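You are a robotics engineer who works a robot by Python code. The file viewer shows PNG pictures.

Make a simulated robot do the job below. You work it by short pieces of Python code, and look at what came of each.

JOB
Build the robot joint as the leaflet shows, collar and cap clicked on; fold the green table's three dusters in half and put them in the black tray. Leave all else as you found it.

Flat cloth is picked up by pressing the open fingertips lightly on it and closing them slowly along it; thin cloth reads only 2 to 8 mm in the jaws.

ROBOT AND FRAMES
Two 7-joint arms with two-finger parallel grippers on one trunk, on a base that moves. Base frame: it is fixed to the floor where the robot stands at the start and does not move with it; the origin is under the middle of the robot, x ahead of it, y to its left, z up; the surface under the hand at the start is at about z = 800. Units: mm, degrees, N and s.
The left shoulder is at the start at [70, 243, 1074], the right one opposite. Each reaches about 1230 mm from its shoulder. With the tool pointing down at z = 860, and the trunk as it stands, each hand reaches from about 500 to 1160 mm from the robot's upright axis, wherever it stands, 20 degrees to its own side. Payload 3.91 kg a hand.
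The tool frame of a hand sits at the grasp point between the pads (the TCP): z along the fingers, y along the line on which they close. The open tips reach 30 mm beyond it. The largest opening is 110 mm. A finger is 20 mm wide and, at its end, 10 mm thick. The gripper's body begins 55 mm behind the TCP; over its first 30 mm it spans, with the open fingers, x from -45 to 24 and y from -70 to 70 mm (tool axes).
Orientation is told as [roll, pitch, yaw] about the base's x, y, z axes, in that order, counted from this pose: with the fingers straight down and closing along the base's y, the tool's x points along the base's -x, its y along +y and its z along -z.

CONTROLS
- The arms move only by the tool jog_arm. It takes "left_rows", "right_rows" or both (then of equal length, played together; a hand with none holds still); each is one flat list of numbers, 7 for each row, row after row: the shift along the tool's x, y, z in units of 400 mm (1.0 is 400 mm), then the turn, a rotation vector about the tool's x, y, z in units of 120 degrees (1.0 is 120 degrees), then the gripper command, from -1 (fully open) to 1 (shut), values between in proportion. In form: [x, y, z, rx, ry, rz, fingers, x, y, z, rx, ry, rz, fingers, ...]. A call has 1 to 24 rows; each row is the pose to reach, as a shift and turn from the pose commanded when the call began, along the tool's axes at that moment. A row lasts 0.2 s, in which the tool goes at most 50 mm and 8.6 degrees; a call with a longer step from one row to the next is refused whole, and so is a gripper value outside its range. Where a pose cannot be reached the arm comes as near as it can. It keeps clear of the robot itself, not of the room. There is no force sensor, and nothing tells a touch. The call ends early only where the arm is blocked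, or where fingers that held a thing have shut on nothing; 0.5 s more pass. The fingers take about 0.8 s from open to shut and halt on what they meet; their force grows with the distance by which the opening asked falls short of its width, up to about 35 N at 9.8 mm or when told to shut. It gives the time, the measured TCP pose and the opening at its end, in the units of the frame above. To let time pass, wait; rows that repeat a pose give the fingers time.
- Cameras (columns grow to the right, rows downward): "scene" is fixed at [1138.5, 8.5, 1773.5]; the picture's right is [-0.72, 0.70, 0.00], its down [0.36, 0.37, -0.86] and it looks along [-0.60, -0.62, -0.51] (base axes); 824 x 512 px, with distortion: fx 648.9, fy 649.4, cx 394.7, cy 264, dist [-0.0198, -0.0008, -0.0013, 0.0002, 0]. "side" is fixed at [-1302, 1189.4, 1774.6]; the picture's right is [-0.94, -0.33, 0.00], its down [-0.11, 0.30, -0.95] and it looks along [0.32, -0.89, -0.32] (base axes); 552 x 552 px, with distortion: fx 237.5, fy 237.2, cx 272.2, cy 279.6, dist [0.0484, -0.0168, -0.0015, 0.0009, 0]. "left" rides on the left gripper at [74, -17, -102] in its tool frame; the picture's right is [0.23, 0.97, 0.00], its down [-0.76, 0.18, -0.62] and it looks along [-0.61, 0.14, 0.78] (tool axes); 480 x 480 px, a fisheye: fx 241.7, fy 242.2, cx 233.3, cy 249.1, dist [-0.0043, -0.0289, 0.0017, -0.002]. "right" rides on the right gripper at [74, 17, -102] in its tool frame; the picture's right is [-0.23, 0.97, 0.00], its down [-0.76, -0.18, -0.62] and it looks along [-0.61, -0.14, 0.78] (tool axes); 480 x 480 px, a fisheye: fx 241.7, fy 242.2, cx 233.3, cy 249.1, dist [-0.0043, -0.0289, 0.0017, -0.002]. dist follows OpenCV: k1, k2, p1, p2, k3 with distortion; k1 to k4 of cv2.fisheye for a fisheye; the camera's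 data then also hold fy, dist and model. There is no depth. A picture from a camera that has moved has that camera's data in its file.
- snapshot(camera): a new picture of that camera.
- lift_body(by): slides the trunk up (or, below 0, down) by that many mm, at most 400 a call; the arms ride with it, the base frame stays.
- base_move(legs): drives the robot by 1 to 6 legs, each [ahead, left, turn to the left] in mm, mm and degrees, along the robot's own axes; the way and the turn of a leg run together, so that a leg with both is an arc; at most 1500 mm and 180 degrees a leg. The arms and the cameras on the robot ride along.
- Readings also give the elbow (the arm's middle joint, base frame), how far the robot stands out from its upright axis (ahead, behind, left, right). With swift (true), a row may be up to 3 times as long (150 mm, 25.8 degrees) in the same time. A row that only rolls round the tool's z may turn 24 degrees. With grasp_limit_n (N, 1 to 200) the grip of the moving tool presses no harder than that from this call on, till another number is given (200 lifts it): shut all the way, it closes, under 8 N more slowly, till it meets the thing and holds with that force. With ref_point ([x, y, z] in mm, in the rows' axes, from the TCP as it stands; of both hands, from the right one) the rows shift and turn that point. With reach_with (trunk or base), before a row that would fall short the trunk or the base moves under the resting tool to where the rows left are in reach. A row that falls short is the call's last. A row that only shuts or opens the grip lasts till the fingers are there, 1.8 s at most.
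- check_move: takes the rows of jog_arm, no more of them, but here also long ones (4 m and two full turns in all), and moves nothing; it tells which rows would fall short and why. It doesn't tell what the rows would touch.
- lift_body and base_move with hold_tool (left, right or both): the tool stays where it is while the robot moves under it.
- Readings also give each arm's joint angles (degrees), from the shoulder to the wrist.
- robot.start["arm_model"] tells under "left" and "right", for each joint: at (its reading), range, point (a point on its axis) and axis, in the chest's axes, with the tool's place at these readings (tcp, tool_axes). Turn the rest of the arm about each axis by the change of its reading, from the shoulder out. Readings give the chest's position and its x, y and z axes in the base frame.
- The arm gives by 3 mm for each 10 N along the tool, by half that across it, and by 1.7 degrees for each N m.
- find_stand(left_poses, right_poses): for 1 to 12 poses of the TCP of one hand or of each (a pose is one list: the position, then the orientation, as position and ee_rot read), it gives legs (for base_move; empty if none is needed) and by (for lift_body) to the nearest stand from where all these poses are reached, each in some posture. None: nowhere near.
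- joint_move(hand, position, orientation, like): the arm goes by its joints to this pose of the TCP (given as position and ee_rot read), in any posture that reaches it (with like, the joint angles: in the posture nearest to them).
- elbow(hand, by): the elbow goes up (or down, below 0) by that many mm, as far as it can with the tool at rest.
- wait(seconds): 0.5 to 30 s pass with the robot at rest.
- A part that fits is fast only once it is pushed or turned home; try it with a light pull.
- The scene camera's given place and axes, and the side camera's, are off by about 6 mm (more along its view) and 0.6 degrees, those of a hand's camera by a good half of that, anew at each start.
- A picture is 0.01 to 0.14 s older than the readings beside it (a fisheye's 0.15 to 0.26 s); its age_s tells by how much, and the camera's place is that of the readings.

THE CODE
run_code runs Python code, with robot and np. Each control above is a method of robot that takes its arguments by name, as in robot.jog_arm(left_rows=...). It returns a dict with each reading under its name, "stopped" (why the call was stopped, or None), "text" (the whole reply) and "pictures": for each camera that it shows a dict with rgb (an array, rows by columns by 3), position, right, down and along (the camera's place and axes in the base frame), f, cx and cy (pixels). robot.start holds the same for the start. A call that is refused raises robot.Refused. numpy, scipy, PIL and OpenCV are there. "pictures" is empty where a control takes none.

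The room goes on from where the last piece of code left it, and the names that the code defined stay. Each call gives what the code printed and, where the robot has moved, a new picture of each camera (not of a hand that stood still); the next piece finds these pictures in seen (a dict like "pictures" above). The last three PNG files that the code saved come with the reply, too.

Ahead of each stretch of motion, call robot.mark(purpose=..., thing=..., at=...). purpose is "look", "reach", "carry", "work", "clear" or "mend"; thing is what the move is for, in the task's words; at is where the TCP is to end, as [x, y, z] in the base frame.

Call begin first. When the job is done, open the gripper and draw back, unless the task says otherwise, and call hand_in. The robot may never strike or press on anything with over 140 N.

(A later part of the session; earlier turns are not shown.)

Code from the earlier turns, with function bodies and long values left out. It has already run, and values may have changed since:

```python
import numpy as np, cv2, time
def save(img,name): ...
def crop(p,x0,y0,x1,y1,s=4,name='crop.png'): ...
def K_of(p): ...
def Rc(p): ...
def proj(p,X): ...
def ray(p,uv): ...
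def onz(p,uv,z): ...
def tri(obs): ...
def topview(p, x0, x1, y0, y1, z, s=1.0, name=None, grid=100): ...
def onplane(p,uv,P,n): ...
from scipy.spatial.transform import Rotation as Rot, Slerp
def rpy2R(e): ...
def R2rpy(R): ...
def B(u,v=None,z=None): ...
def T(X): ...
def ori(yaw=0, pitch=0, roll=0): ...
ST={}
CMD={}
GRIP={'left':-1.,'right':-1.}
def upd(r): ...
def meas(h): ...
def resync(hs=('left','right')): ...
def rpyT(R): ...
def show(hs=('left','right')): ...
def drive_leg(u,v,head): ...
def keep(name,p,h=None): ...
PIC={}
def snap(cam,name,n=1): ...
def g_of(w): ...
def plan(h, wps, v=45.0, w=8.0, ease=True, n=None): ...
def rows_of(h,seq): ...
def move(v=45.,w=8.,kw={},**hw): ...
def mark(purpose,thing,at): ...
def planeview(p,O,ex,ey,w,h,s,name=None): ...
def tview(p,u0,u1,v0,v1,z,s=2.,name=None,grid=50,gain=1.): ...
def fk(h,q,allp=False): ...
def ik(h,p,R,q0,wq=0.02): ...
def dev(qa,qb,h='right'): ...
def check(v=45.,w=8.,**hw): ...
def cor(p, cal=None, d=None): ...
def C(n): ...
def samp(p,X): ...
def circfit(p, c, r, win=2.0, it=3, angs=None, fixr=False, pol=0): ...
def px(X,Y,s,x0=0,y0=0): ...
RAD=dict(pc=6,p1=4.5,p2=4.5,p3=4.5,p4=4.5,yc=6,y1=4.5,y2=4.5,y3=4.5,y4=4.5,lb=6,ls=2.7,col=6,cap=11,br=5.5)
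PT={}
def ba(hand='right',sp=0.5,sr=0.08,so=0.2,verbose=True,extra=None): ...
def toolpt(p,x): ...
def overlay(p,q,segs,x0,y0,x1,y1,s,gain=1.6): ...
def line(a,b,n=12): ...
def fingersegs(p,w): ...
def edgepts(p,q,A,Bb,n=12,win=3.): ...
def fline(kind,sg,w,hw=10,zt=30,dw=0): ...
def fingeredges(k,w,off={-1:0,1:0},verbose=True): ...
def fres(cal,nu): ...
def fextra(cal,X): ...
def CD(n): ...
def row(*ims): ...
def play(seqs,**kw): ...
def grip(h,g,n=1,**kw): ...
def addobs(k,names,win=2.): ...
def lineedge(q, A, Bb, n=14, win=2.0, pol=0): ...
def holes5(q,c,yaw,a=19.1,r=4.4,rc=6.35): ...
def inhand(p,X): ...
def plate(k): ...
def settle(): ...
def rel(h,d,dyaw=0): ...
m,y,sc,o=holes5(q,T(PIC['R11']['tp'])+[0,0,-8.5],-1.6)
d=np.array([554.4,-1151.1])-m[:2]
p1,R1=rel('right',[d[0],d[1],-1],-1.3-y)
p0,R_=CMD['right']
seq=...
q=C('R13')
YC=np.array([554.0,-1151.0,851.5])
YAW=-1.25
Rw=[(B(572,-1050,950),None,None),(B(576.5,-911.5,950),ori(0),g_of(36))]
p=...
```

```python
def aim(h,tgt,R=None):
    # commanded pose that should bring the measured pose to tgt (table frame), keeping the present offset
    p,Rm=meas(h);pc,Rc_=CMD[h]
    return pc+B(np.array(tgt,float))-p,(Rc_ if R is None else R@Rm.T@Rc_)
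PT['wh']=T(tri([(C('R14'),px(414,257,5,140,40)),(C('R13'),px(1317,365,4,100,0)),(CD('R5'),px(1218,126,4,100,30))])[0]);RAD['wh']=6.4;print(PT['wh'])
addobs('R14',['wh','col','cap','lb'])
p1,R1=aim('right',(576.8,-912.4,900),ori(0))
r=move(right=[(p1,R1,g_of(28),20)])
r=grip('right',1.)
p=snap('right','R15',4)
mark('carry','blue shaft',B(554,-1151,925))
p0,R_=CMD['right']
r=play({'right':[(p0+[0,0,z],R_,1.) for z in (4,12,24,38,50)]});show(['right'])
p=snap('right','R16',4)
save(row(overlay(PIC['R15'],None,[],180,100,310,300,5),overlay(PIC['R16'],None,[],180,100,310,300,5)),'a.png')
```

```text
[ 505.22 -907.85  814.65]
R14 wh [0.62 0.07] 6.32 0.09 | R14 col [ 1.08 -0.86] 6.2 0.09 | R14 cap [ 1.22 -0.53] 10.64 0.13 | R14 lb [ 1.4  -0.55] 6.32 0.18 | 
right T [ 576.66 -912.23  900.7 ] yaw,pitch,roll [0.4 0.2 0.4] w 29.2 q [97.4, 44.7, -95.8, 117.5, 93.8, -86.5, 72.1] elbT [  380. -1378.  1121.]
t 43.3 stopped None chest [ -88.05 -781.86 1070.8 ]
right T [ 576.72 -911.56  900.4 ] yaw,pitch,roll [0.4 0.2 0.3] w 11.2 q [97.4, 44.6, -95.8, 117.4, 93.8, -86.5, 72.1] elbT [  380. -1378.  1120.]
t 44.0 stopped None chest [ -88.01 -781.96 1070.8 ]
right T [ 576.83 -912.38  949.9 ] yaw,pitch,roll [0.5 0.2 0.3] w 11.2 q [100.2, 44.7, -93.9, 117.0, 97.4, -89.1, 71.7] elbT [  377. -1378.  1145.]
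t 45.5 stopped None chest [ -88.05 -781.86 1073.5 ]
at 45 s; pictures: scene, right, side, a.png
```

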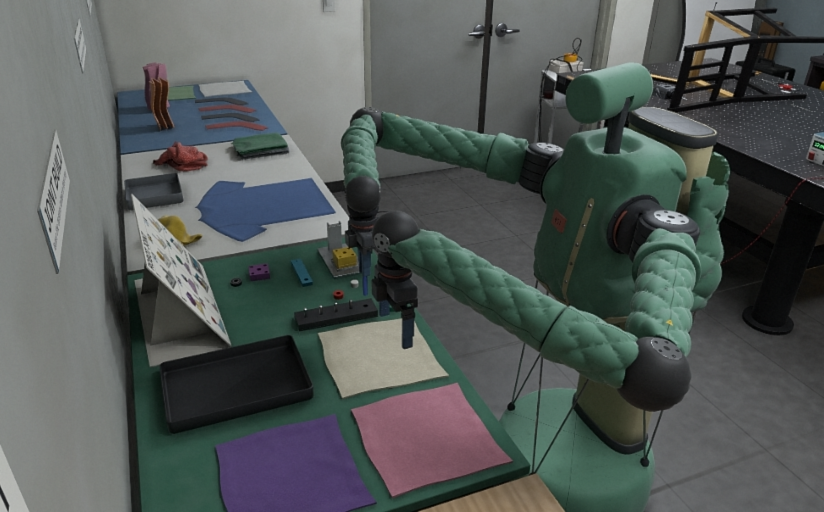

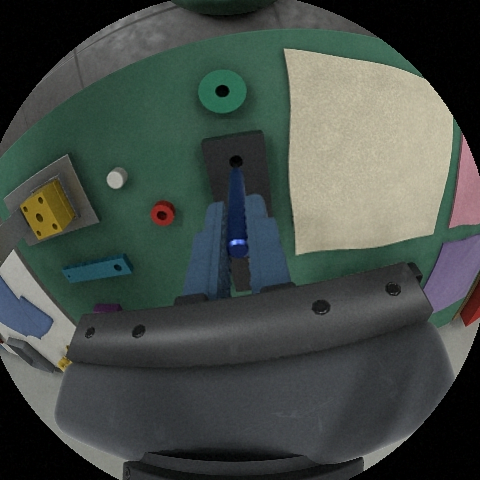

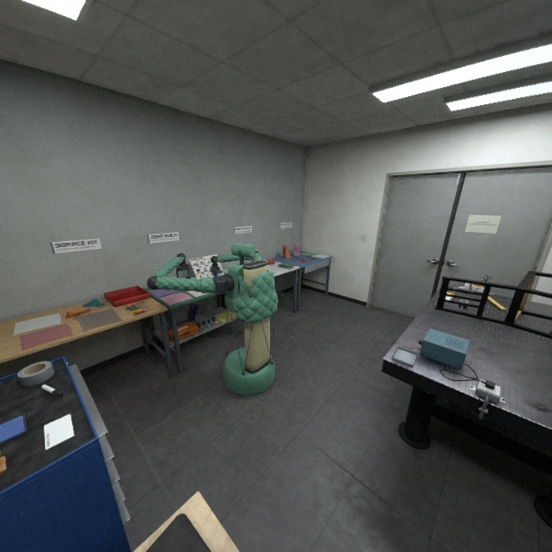

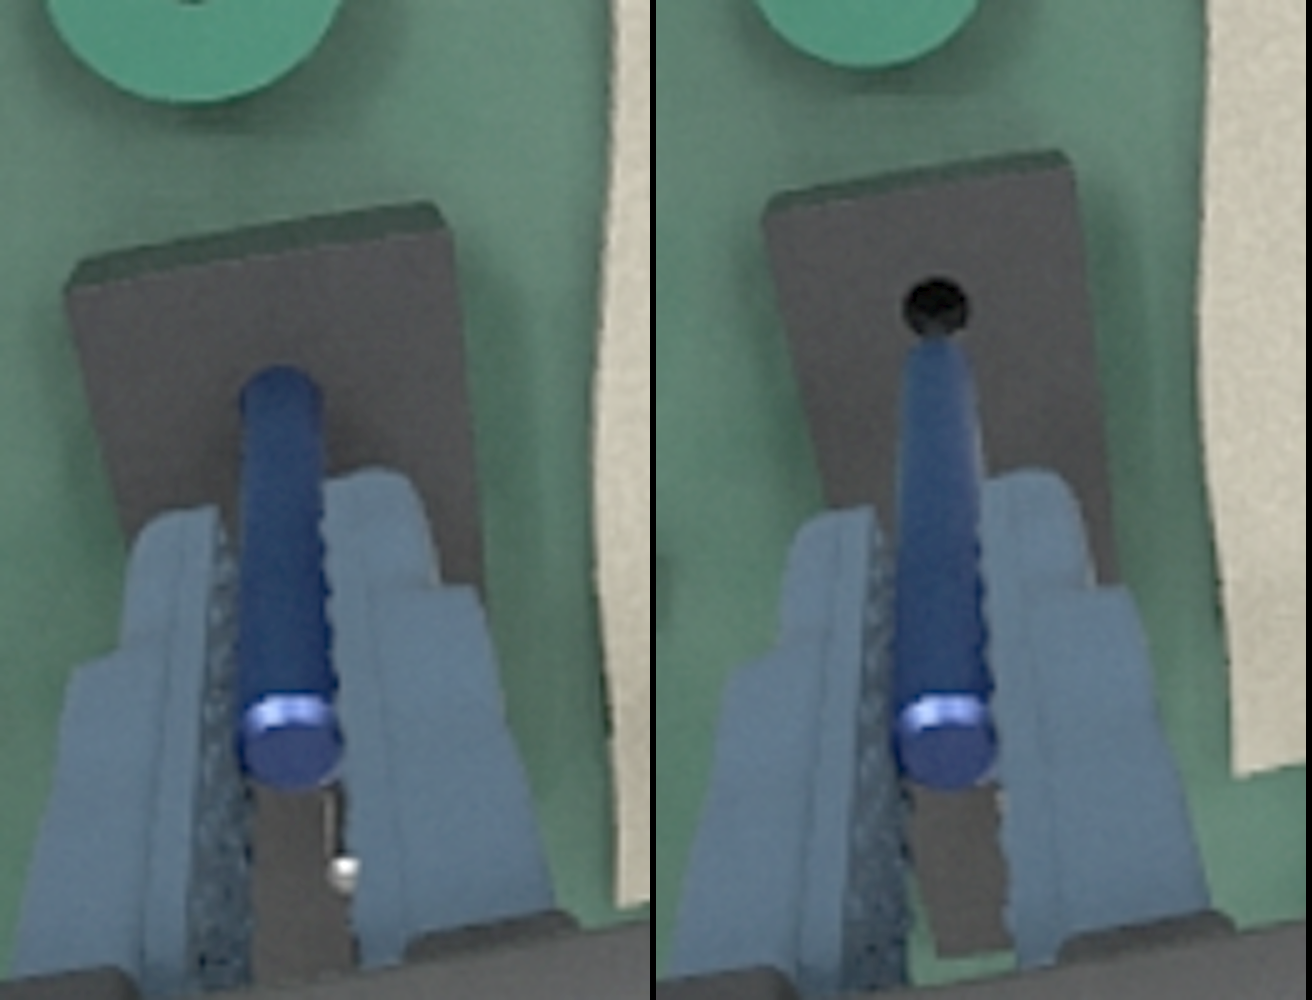

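```python
def toolview(p,z,c=(0,0),h=14,s=20,gain=1.5,circ=[]):
    # view of the plane at tool z; image up = tool -x, left = tool +y
    q=cor(p);a=(np.arange(int(2*h*s))+0)/s-h
    Yy,Xx=np.meshgrid(c[1]-a,c[0]+a)
    uv=proj(q,toolpt(p,np.stack([Xx,Yy,np.full_like(Xx,z)],-1))).astype(np.float32)
    im=cv2.remap(p['rgb'],uv[...,0],uv[...,1],cv2.INTER_CUBIC);im=np.clip(255*(im/255.)**(1/gain),0,255).astype(np.uint8)
    for x,y,r in circ: cv2.circle(im,(int(round((c[1]-y+h)*s*16)),int(round((x-c[0]+h)*s*16))),int(r*s*16),(255,255,0),1,cv2.LINE_AA,4)
    return im
print(circfit(C('R16'),[576.6,-912.6,820.5],6.4,pol=1))
save(np.vstack([row(toolview(PIC['R15'],80,circ=[(0,0,6)],h=11),toolview(PIC['R15'],-4,circ=[(0,0,6)],h=11)),row(toolview(PIC['R16'],94,circ=[(0,0,6)],h=11),toolview(PIC['R16'],-4,circ=[(0,0,6)],h=11))]),'a.png')
sn=snap('scene','S2',4);crop(sn,320,220,400,320,10,'b.png')
for z in (90,95,100): print(z,proj(sn,toolpt(PIC['R16'],[0,0,z])))
print(proj(sn,toolpt(PIC['R16'],[0,0,30])),proj(sn,B(576.6,-912.6,820.5)))
```

```text
(array([ 577.16, -911.74,  820.5 ]), np.float64(6.4909116166786385), 0.10692050345004889)
90 [367.28 287.47]
95 [367.32 289.09]
100 [367.35 290.71]
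[366.8  267.62] [367.7  299.89]
at 45 s; pictures: a.png, b.png
```

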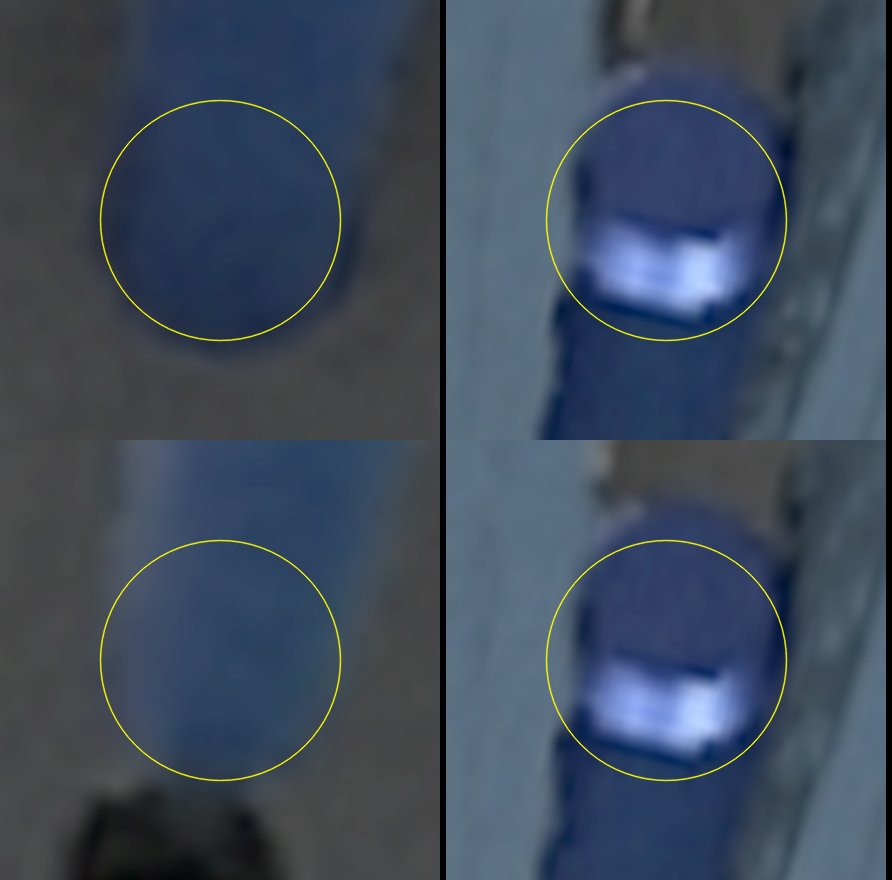

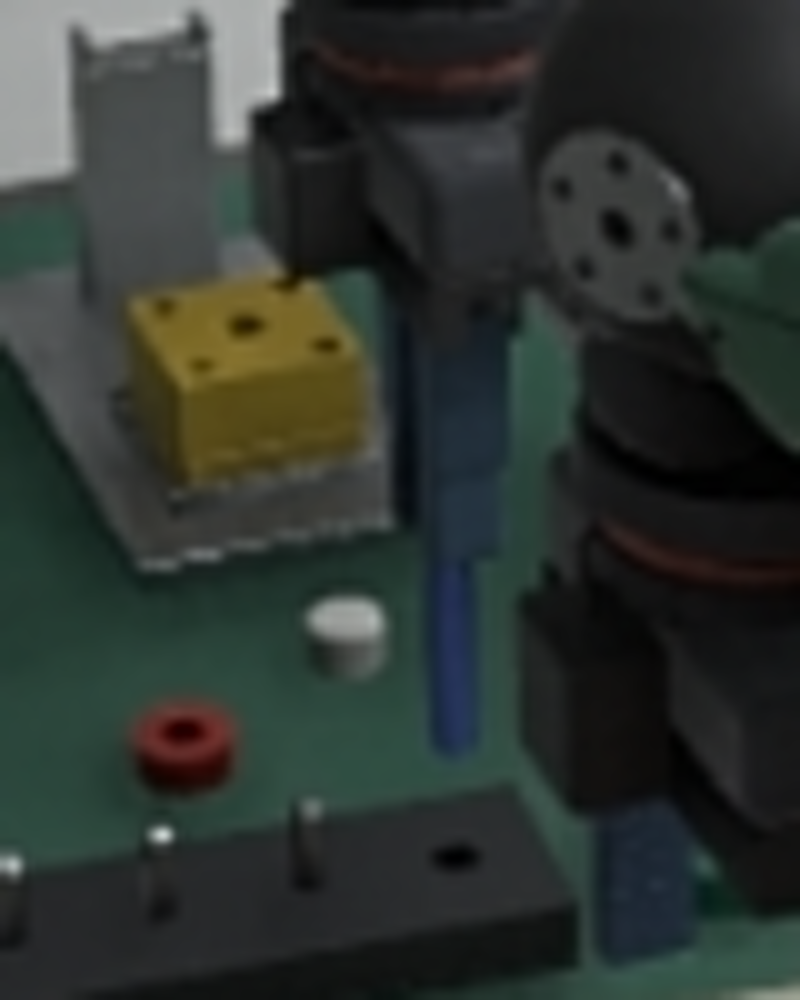

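```python
Rref=PIC['R10']['tR'].T@Rc(PIC['R10']);TREF=np.array([73.1,18.4,-101.35])
def tf(p):
    p['tp0'],p['tR0']=p['tp'],p['tR']
    p['tR']=Rc(p)@Rref.T;p['tp']=p['position']-p['tR']@TREF;return p
def rsnap(name,n=4,wait=True):
    if wait: settle()
    p=tf(snap('right',name,n));return p
def yellow(k,z=851.5,skip=()):
    q=C(k);a=19.07;R=Rot.from_euler('z',YAW,degrees=True).as_matrix();o=[]
    for i,l in enumerate([[-a,-a,0],[-a,a,0],[a,a,0],[a,-a,0],[0,0,0]]):
        if i in skip: continue
        c0=np.r_[YC[:2],z]+R@np.array(l);c,rr,e=circfit(q,c0,4.4 if i<4 else 6.35,pol=1);print(i,(c-c0)[:2],round(rr,2),round(e,2),end=' | ')
        if e<.15 and abs(rr-(4.4 if i<4 else 6.35))<.3:o.append((c-c0)[:2])
    print();return np.mean(o,0) if o else None
mark('carry','blue shaft',B(554,-1151,925))
CMD0=CMD['right']
Rw=[(B(570,-1000,966),ori(-1),None),(B(554.5,-1130,966),None,None),(B(554.5,-1150,962),None,None,20),(B(554.5,-1150,953),None,None,10)]
r=move(right=Rw)
p=rsnap('R17');show(['right']);d=yellow('R17')
END=np.array([0.2,-0.15,96]);print('end',T(toolpt(p,END)))
save(row(overlay(p,None,[],190,110,290,220,8,1.3),tview(C('R17'),530,580,-1176,-1126,851.5,14,grid=0,gain=1.3)),'a.png')
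```

```text
right T [  554.29 -1150.81   951.1 ] yaw,pitch,roll [-1.   0.1  0.4] w 11.2 q [101.3, 68.5, -94.6, 119.3, 96.2, -92.5, 51.9] elbT [  201. -1514.  1116.]
t 48.1 stopped None chest [ -89.   -783.53 1072.9 ]
right T [  554.33 -1150.9    951.1 ] yaw,pitch,roll [-1.   0.1  0.4] w 11.2 q [101.3, 68.5, -94.6, 119.3, 96.2, -92.5, 51.9] elbT [  201. -1514.  1116.]
t 48.6 stopped None chest [ -89.09 -783.57 1072.9 ]
0 [-0.3  -0.24] 4.32 0.06 | 1 [-0.35 -0.32] 4.3 0.09 | 2 [-0.33 -0.07] 4.35 0.12 | 3 [-0.2  -0.26] 4.35 0.08 | 4 [ 0.81 -0.22] 7.1 0.36 | 
end [  554.18 -1150.4    855.08]
at 49 s; pictures: scene, right, side, a.png
```

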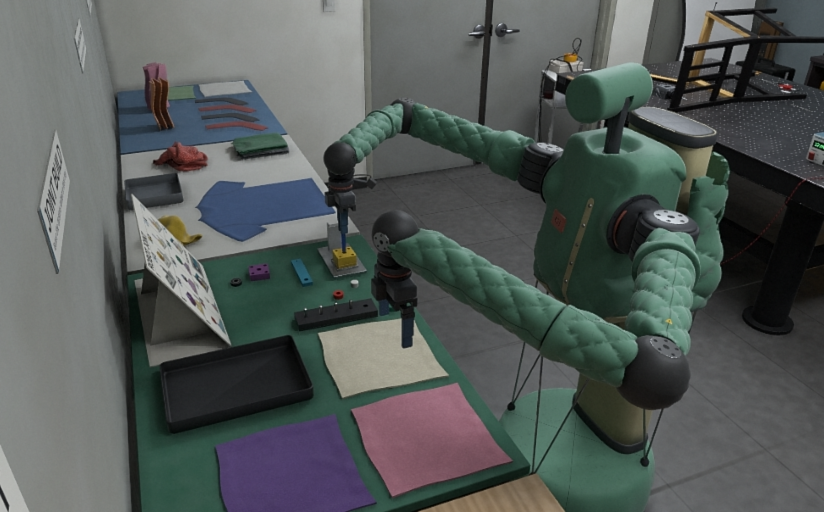

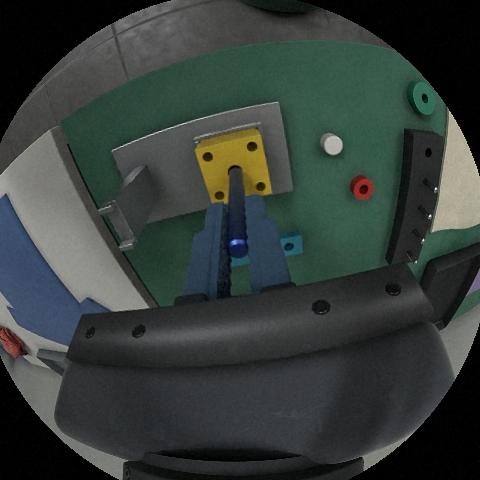

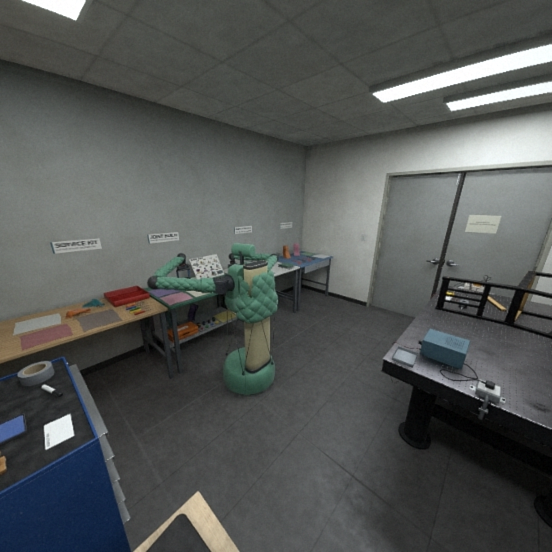

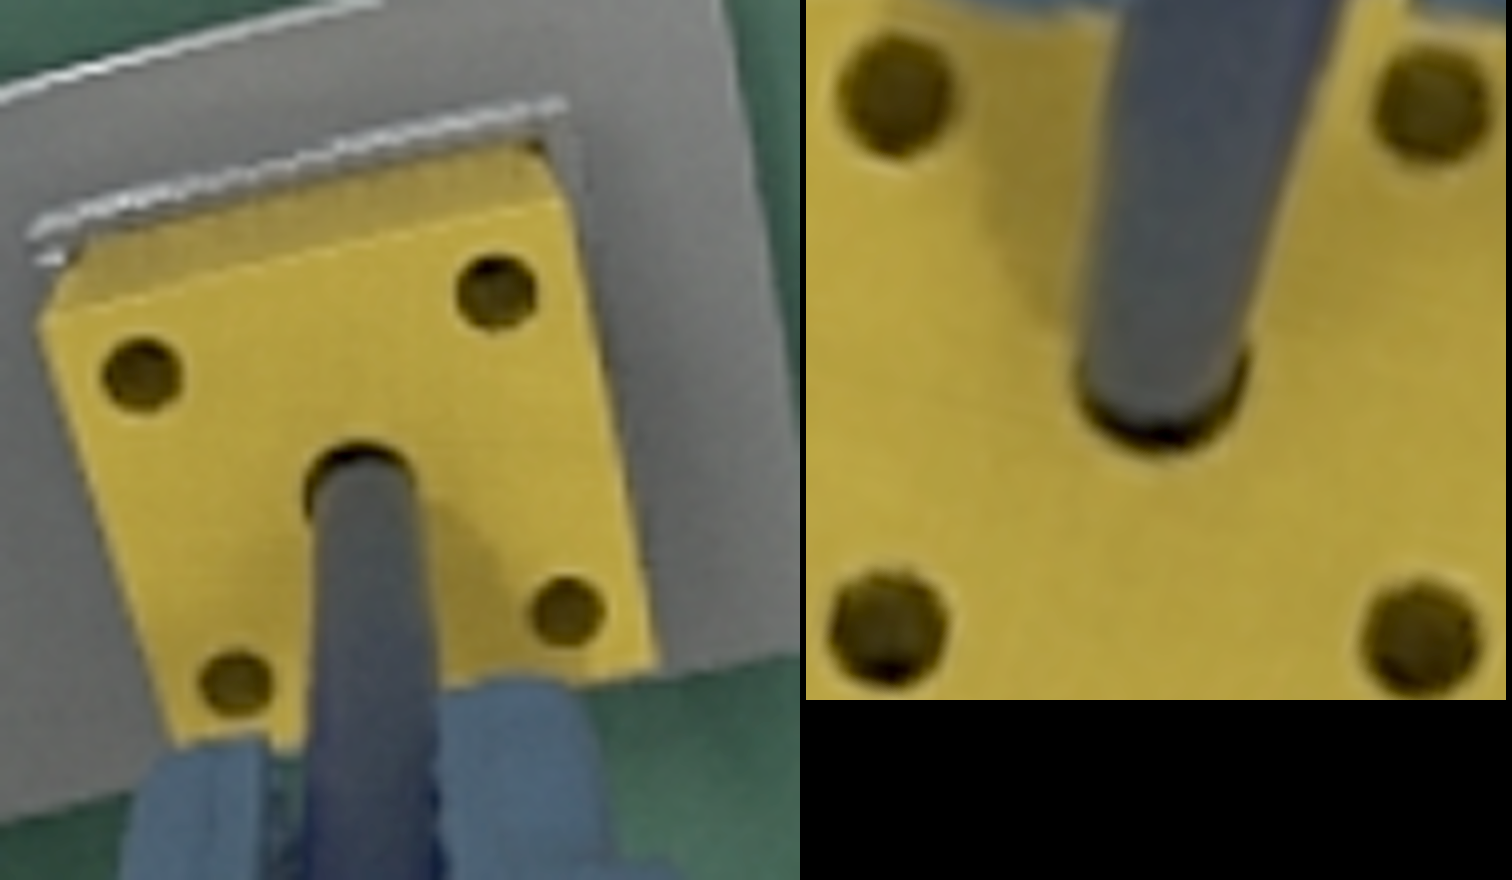

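```python
def down(h,d,zs,g=None,dyaw=0,**kw):
    p1,R1=rel(h,[d[0],d[1],0],dyaw);g=GRIP[h] if g is None else g
    off=T(meas(h)[0])-T(CMD[h][0])
    r=play({h:[(p1+[0,0,-z],R1,g) for z in zs]},**kw);show([h])
    lag=T(meas(h)[0])-T(CMD[h][0])-off;print('  lag',lag);return lag
mark('work','blue shaft',B(554,-1151,919))
lag=down('right',(-0.45,-0.8),(0,1,3,5,8,11))
if lag[2]<1.5:
    lag=down('right',(0,0),(3,7,11,15,19,22,24))
p=snap('right','R18',2);save(overlay(p,None,[],170,110,310,280,6,1.3),'a.png')
```

```text
right T [  553.9  -1151.72   940.2 ] yaw,pitch,roll [-1.   0.1  0.4] w 11.2 q [100.4, 68.7, -94.8, 119.5, 95.4, -91.8, 51.8] elbT [  200. -1515.  1112.]
t 50.3 stopped None chest [ -89.09 -783.57 1072.9 ]
  lag [ 0.02 -0.02  0.1 ]
right T [  554.18 -1151.61   923.2 ] yaw,pitch,roll [-1.   0.2  0.4] w 11.2 q [98.8, 68.8, -95.1, 119.5, 94.1, -90.5, 51.7] elbT [  200. -1515.  1106.]
t 51.9 stopped None chest [ -90.46 -782.83 1073.2 ]
  lag [0.28 0.11 7.  ]
at 52 s; pictures: scene, right, side, a.png
```

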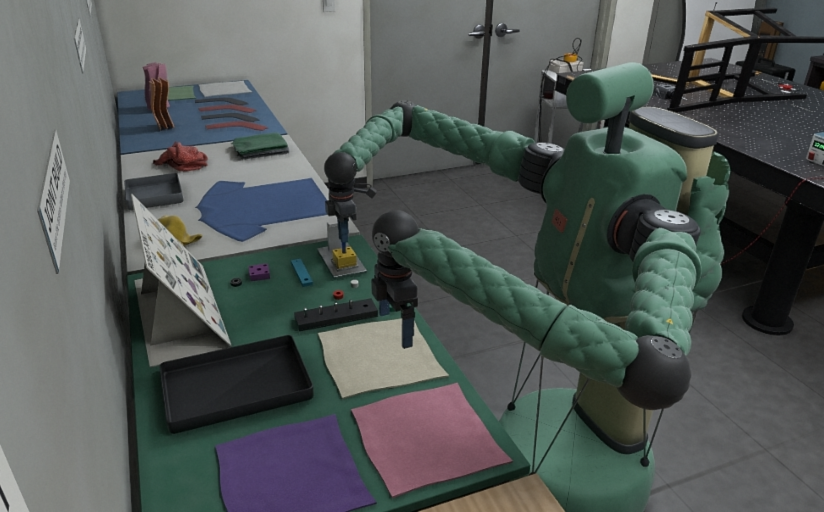

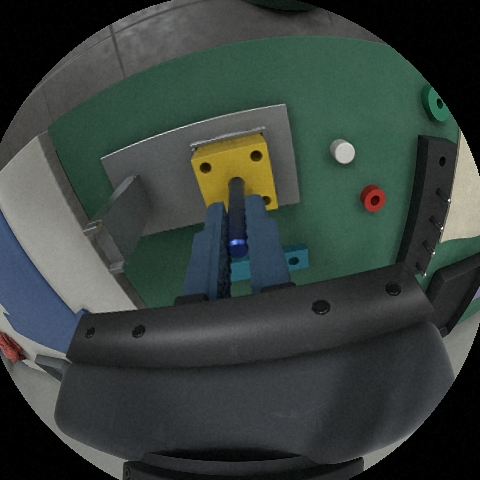

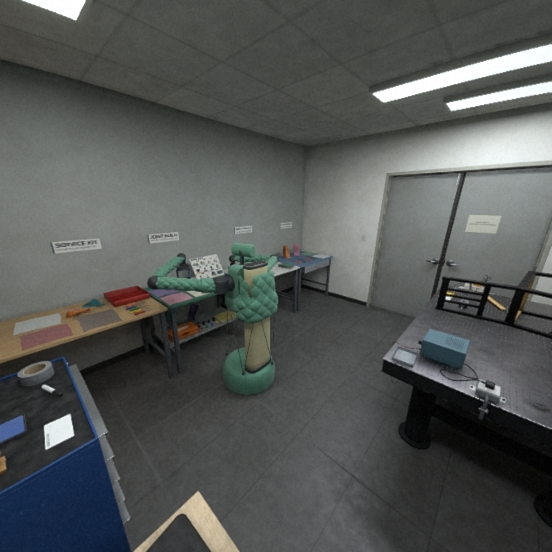

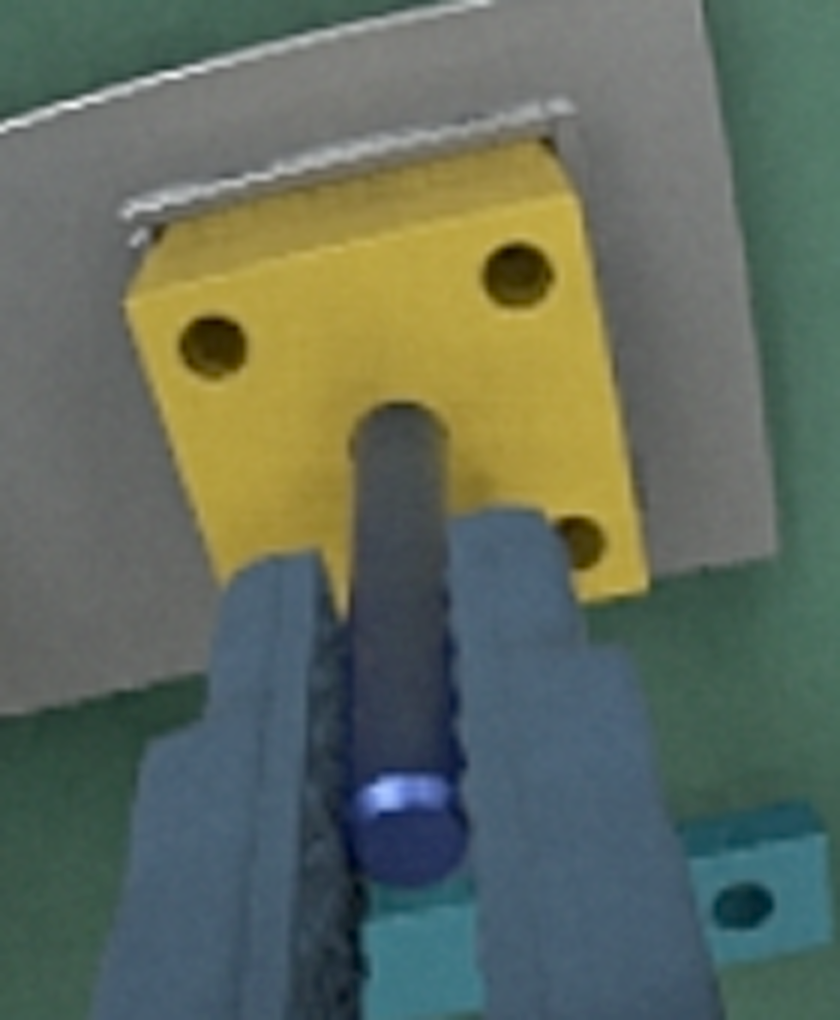

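```python
PINS=[np.array(a) for a in [(616.4,-914.4),(656.2,-917.2),(696.0,-919.9),(736.0,-922.4)]]
mark('clear','blue shaft',B(585,-1150,930))
p0,R_=CMD['right']
seq=[(p0+[0,0,6],R_,1.),(p0+[0,0,7],R_,g_of(24)),(p0+[0,0,8],R_,g_of(26)),(p0+B(8,0,11),R_,g_of(26)),(p0+B(28,0,14),R_,g_of(26))]
r=play({'right':seq});show(['right'])
mark('reach','pin 1',B(*PINS[0],862))
Rw=[(B(600,-1110,925),None,None),(B(616,-935,900),ori(15),g_of(24)),(B(*PINS[0],888),None,None,25),(B(*PINS[0],863),None,None,15)]
r=move(right=Rw)
p=rsnap('R19');show(['right']);tp=T(p['tp']);print(tp)
save(row(overlay(p,None,[],180,140,300,270,6),toolview(p,tp[2]-820.5,circ=[(0,0,4.4)],h=10),toolview(p,tp[2]-844,circ=[(0,0,4)],h=10)),'a.png')
```

```text
right T [  581.32 -1152.21   930.3 ] yaw,pitch,roll [-1.   0.1  0.4] w 24.5 q [100.0, 66.7, -95.9, 116.0, 94.7, -90.6, 50.3] elbT [  217. -1506.  1113.]
t 53.7 stopped None chest [ -89.   -783.53 1073.5 ]
right T [ 617.41 -915.92  862.8 ] yaw,pitch,roll [14.7  0.2  0.3] w 24.5 q [94.4, 43.2, -96.7, 112.0, 91.1, -84.8, 54.0] elbT [  391. -1367.  1100.]
t 56.4 stopped None chest [ -87.83 -781.88 1071.5 ]
right T [ 617.38 -915.83  862.8 ] yaw,pitch,roll [14.7  0.2  0.3] w 24.5 q [94.4, 43.2, -96.7, 112.0, 91.1, -84.8, 54.0] elbT [  391. -1367.  1100.]
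t 56.9 stopped None chest [ -87.83 -781.88 1071.5 ]
[ 617.6  -916.13  862.71]
at 57 s; pictures: scene, right, side, a.png
```

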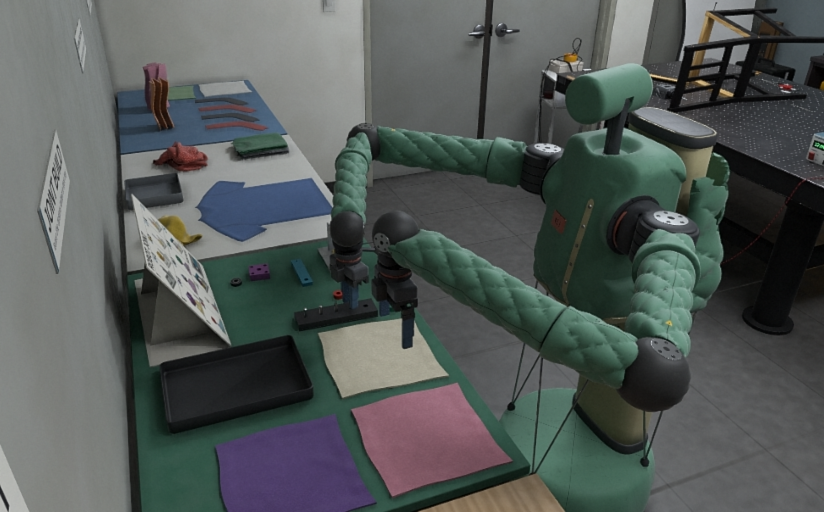

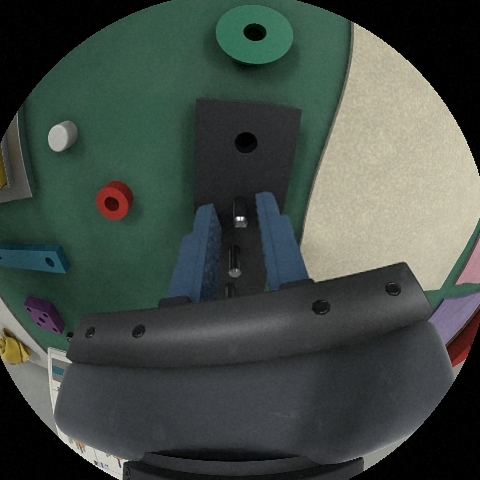

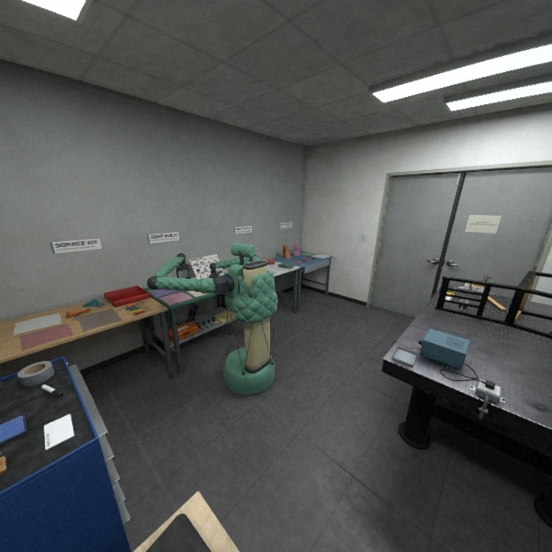

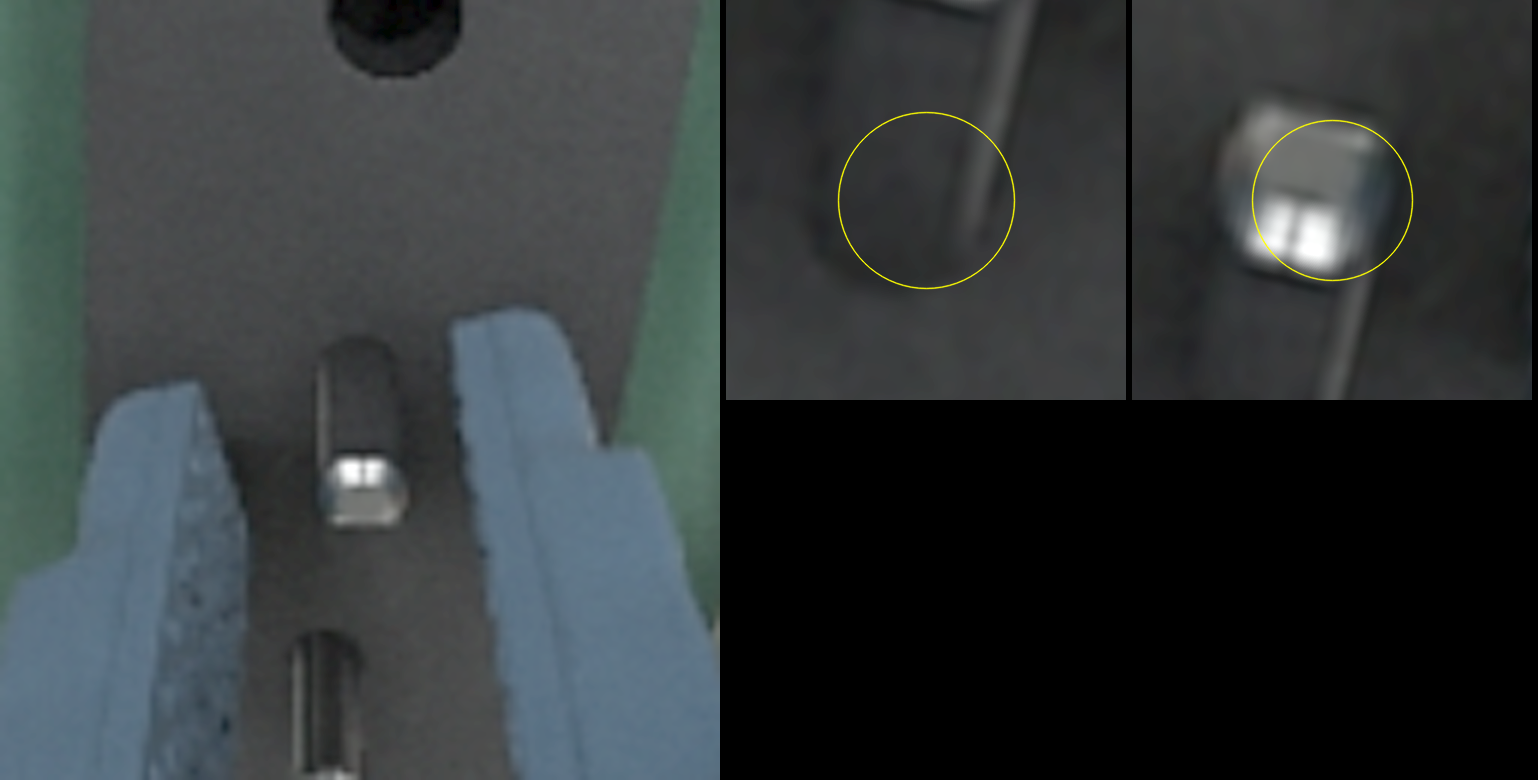

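```python
def tshift(h,d): return CMD[h][0]+CMD[h][1]@np.array(d,float)
def hole(i): 
    a=19.07;return YC+Rot.from_euler('z',YAW,degrees=True).as_matrix()@np.array([[-a,-a,0],[-a,a,0],[a,a,0],[a,-a,0]][i])
def pinview(k1,k2,zb):
    p,p2=PIC[k1],PIC[k2]
    save(np.vstack([row(toolview(p,zb,circ=[(0,0,4.4)],h=9,gain=2),toolview(p,zb-23.5,circ=[(0,0,4)],h=9),toolview(p2,zb-23.5,circ=[(0,0,4)],h=9),toolview(p2,zb+14,circ=[(0,0,4)],h=9))]),'a.png')
def carry_pin(i,yaw,z=916):
    p0,R_=CMD['right'];t0=T(p0);H=hole(i)+[0.2,0.9,0]
    mark('carry','pin',B(H[0],H[1],886))
    seq=[(p0+[0,0,z_],R_,1.) for z_ in (4,12,24)]
    CMD_=CMD['right'];CMD['right']=(seq[-1][0],R_)
    side=B(H[0]+(22 if i>1 else -22),H[1]+30,928)
    seq+=plan('right',[(B(t0[0]-8,t0[1]-25,922),None,None),(side,ori(yaw),None),(B(H[0]+(3 if i>1 else -3),H[1]+3,924),None,None,22),(B(H[0],H[1],z),None,None,10)],ease=False)
    CMD['right']=CMD_
    r=play({'right':seq});show(['right'])
p1=tshift('right',(0,1.2,0));R_=CMD['right'][1]
r=play({'right':[(p1,R_,g_of(20)),(p1,R_,1.)]});show(['right'])
p=rsnap('R20');zb=T(p['tp'])[2]-820.5;print(zb,ST['right_gripper_width'])
carry_pin(2,15)
p=rsnap('R21');show(['right']);d=yellow('R21',skip=(2,4));pinview('R20','R21',zb)
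print('hole',hole(2)[:2]+d,'axis',T(toolpt(p,[0,0,zb+16])))
save(overlay(p,None,[],160,130,310,280,6,1.3),'b.png')
```

```text
right T [ 616.49 -914.68  862.4 ] yaw,pitch,roll [14.7  0.1  0.3] w 6.5 q [94.3, 43.1, -96.7, 112.1, 91.1, -84.8, 54.2] elbT [  391. -1367.  1100.]
t 57.6 stopped None chest [ -87.86 -781.79 1071.5 ]
41.944032826109265 6.5
right T [  573.22 -1133.48   914.6 ] yaw,pitch,roll [14.7  0.1  0.4] w 6.5 q [98.4, 65.8, -95.6, 117.7, 93.8, -89.6, 37.1] elbT [  226. -1503.  1107.]
t 61.3 stopped None chest [ -88.94 -783.4  1072.8 ]
right T [  573.28 -1133.35   914.6 ] yaw,pitch,roll [14.7  0.1  0.4] w 6.5 q [98.4, 65.8, -95.6, 117.7, 93.8, -89.6, 37.1] elbT [  226. -1503.  1107.]
t 61.8 stopped None chest [ -88.94 -783.4  1072.8 ]
0 [ 0.27 -0.48] 4.42 0.07 | 1 [ 0.1  -0.42] 4.34 0.05 | 3 [ 0.22 -0.5 ] 4.3 0.08 | 
hole [  573.68 -1132.82] axis [  573.47 -1133.16   856.67]
at 62 s; pictures: scene, right, side, a.png, b.png
```

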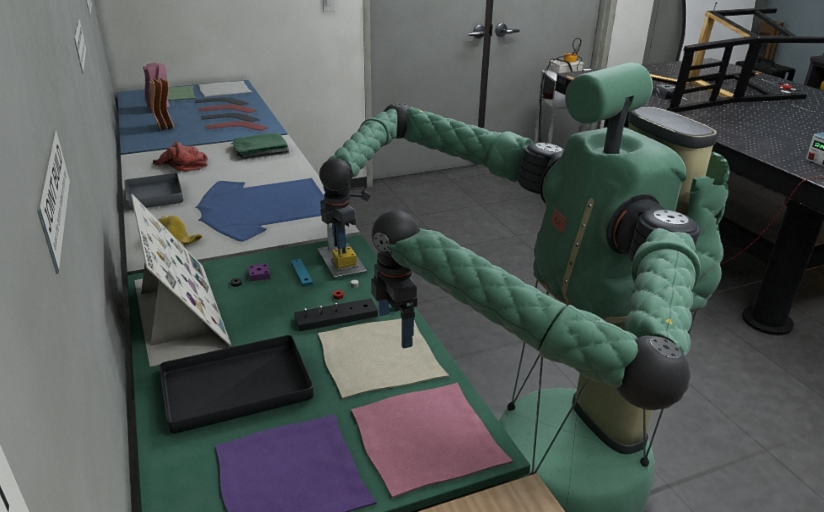

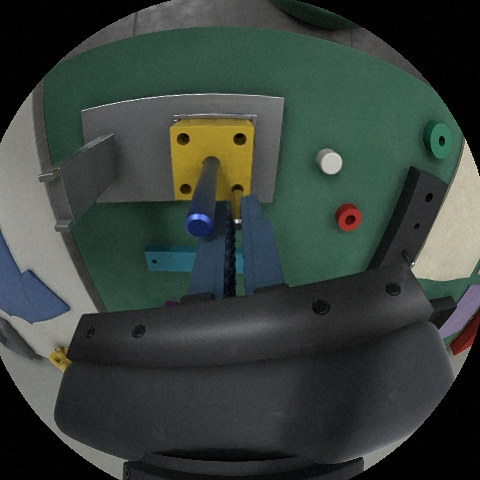

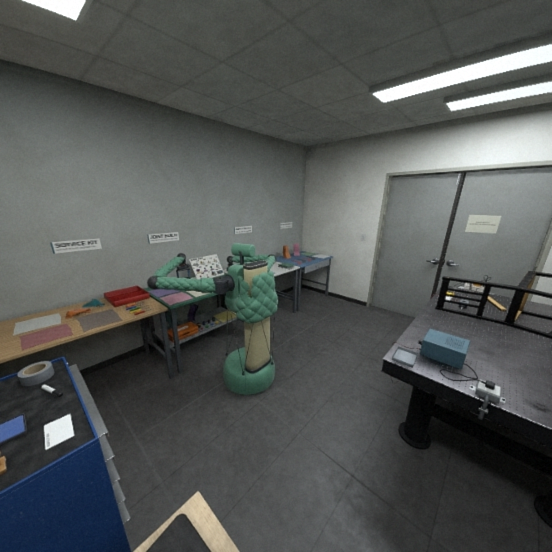

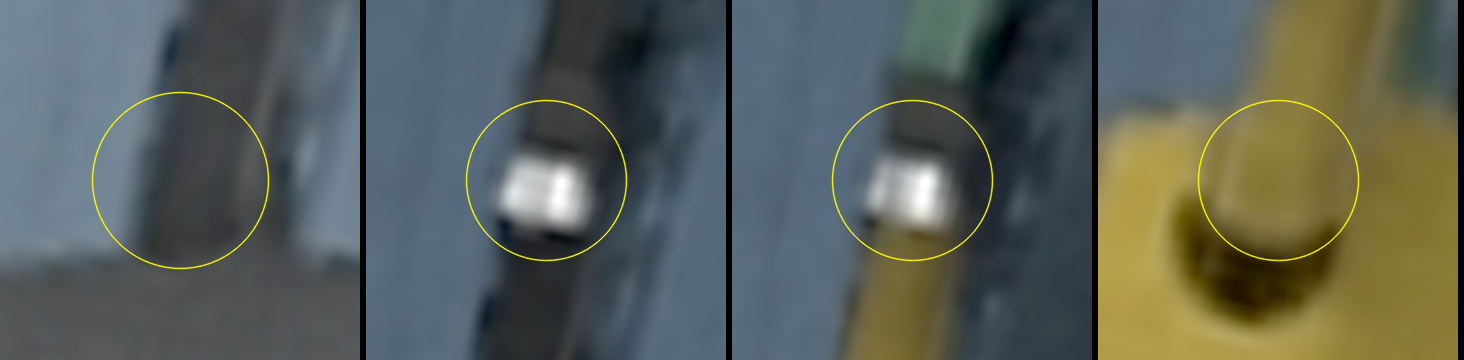

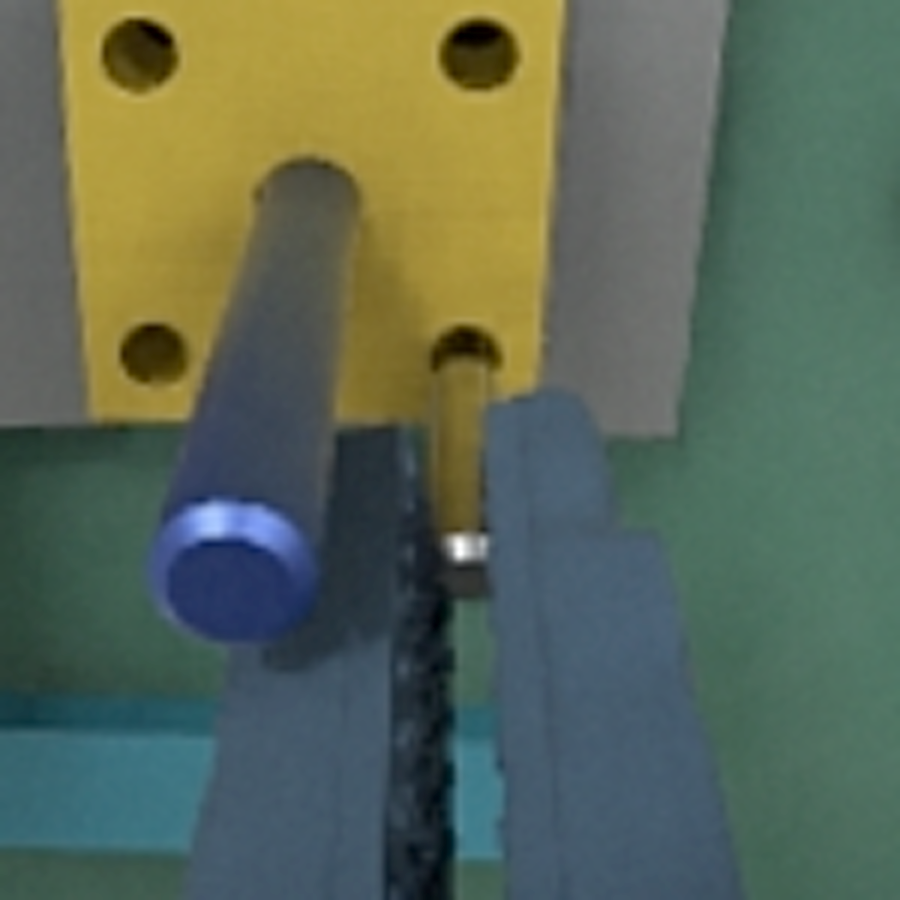

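```python
mark('work','pin 1',B(573.5,-1133,886))
lag=down('right',(-0.45,0.1),(0,2,4,6,9,12))
if lag[2]<1.5:
    lag=down('right',(0,0),(4,9,13,16,18.5))
p=snap('right','R22',2);save(overlay(p,None,[],160,130,310,280,6,1.3),'a.png')
```

```text
right T [  573.04 -1132.48   902.7 ] yaw,pitch,roll [14.7 -0.   0.4] w 6.5 q [97.4, 65.8, -95.9, 117.8, 93.0, -88.9, 37.2] elbT [  227. -1503.  1103.]
t 63.3 stopped None chest [ -88.91 -783.5  1072.8 ]
  lag [0.21 0.77 0.1 ]
right T [  573.26 -1132.5    885.4 ] yaw,pitch,roll [14.7  0.1  0.4] w 6.5 q [96.1, 65.8, -96.2, 117.8, 91.7, -87.7, 37.3] elbT [  227. -1503.  1097.]
t 64.5 stopped None chest [ -88.94 -783.4  1072.9 ]
  lag [ 0.22 -0.02  1.2 ]
at 65 s; pictures: scene, right, side, a.png
```

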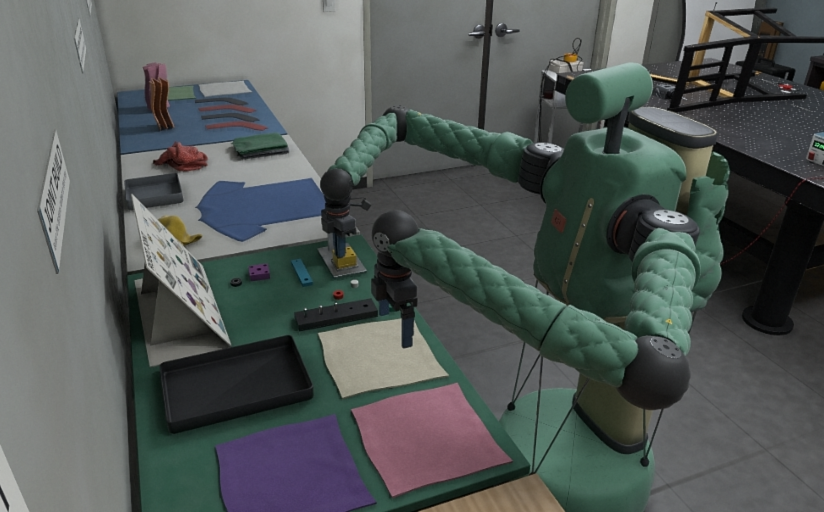

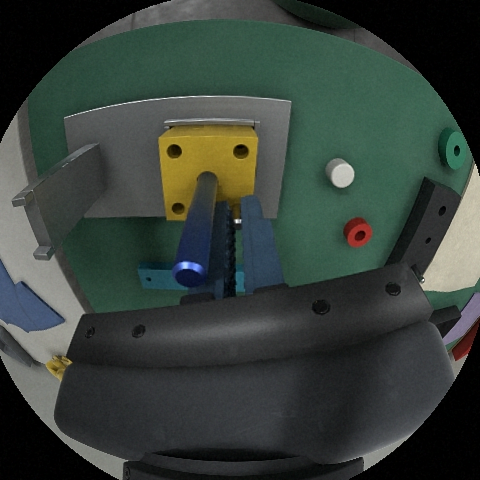

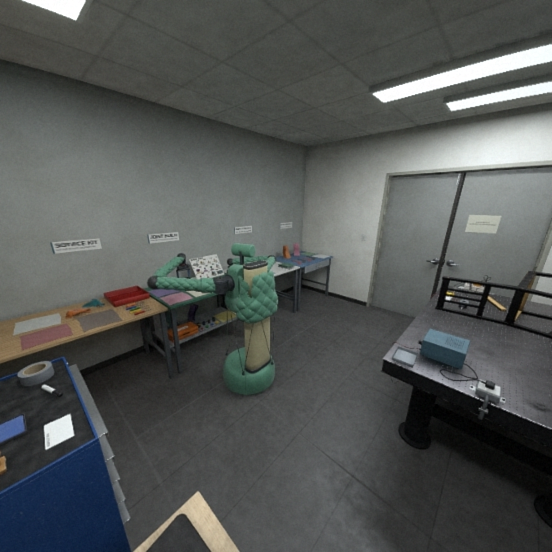

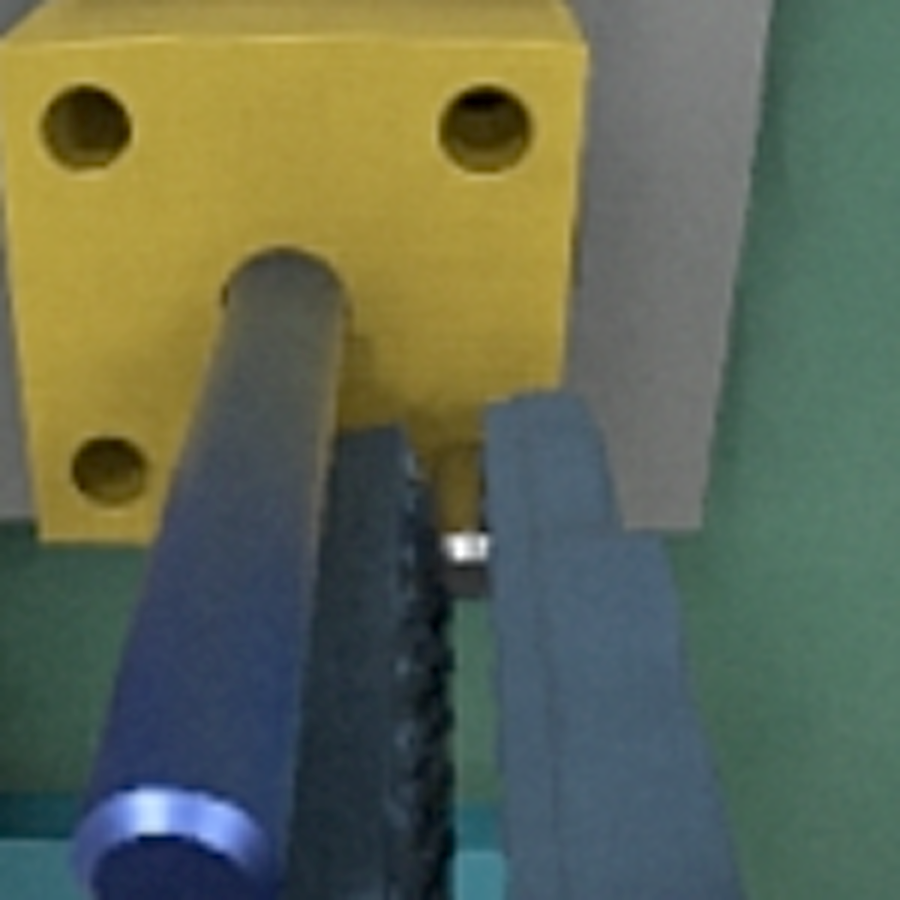

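```python
def shaft_clear(seq,w=None,start=None):
    # least gap between the fingers and the standing shaft along a path
    m=1e9;seq=[(CMD['right'][0],CMD['right'][1],GRIP['right'])]+seq
    for (a,Ra,ga),(b,Rb,gb) in zip(seq,seq[1:]):
        for s in np.linspace(0,1,8):
            p=a+(b-a)*s;R=Ra if s<.5 else Rb;ww=max(8,55*(1-min(ga,gb))) if w is None else w
            l=R.T@(B(YC[0],YC[1],929)-p)
            dx=abs(l[0])-10;dy=max(abs(l[1])-(ww/2+(18 if l[2]<5 else 11)),ww/2-abs(l[1]) if ww>14 else -9);dz=l[2]-30
            m=min(m,np.linalg.norm(np.maximum([dx,dy,0],0))-6 if dz<3 else max(dz,np.linalg.norm(np.maximum([dx,dy,0],0))-6))
    return round(m,1)
def chain(h,first,wps,**k):
    keep_=CMD[h],GRIP[h];CMD[h]=(first[-1][0],first[-1][1]);GRIP[h]=first[-1][2]
    s=first+plan(h,wps,**k);CMD[h],GRIP[h]=keep_;return s
PINS=[np.array([617.0,-914.9])+k*np.array([39.8,-2.69]) for k in range(4)]
def fetch_pin(k,yaw,via):
    p0,R_=CMD['right'];g=g_of(20)
    mark('reach','pin %d'%(k+1),B(*PINS[k],862))
    P=PINS[k]+[-1.0,1.4]
    seq=chain('right',[(p0+[0,0,1],R_,g),(p0+[0,0,2],R_,g),(p0+[0,0,10],R_,g),(p0+[0,0,26],R_,g)],
      via+[(B(P[0]-8,P[1]-20,902),ori(yaw),g_of(22)),(B(*P,888),None,None,25),(B(*P,863),None,None,15)],ease=False)
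    c=shaft_clear(seq);print('clear',c,len(seq));assert c>3
    r=play({'right':seq})
    p=rsnap('P%d'%k);show(['right']);tp=T(p['tp']);print('pin in tool',inhand(p,[*PINS[k],820.5]))
    save(row(overlay(p,None,[],180,140,300,270,4),toolview(p,tp[2]-820.5,circ=[(0,0,4.4)],h=10,gain=2.2),toolview(p,tp[2]-844,circ=[(0,0,4)],h=10)),'a.png')
fetch_pin(1,-10,[(B(592,-1110,918),None,None,30)])
```

```text
clear 7.7 12
right T [ 656.41 -917.63  862.6 ] yaw,pitch,roll [-10.    0.2   0.1] w 20.5 q [94.0, 41.4, -96.6, 106.6, 91.1, -85.0, 75.1] elbT [  401. -1355.  1100.]
t 68.8 stopped None chest [ -87.64 -781.81 1073.1 ]
pin in tool [-0.43 -0.19 42.05]
at 69 s; pictures: scene, right, side, a.png
```

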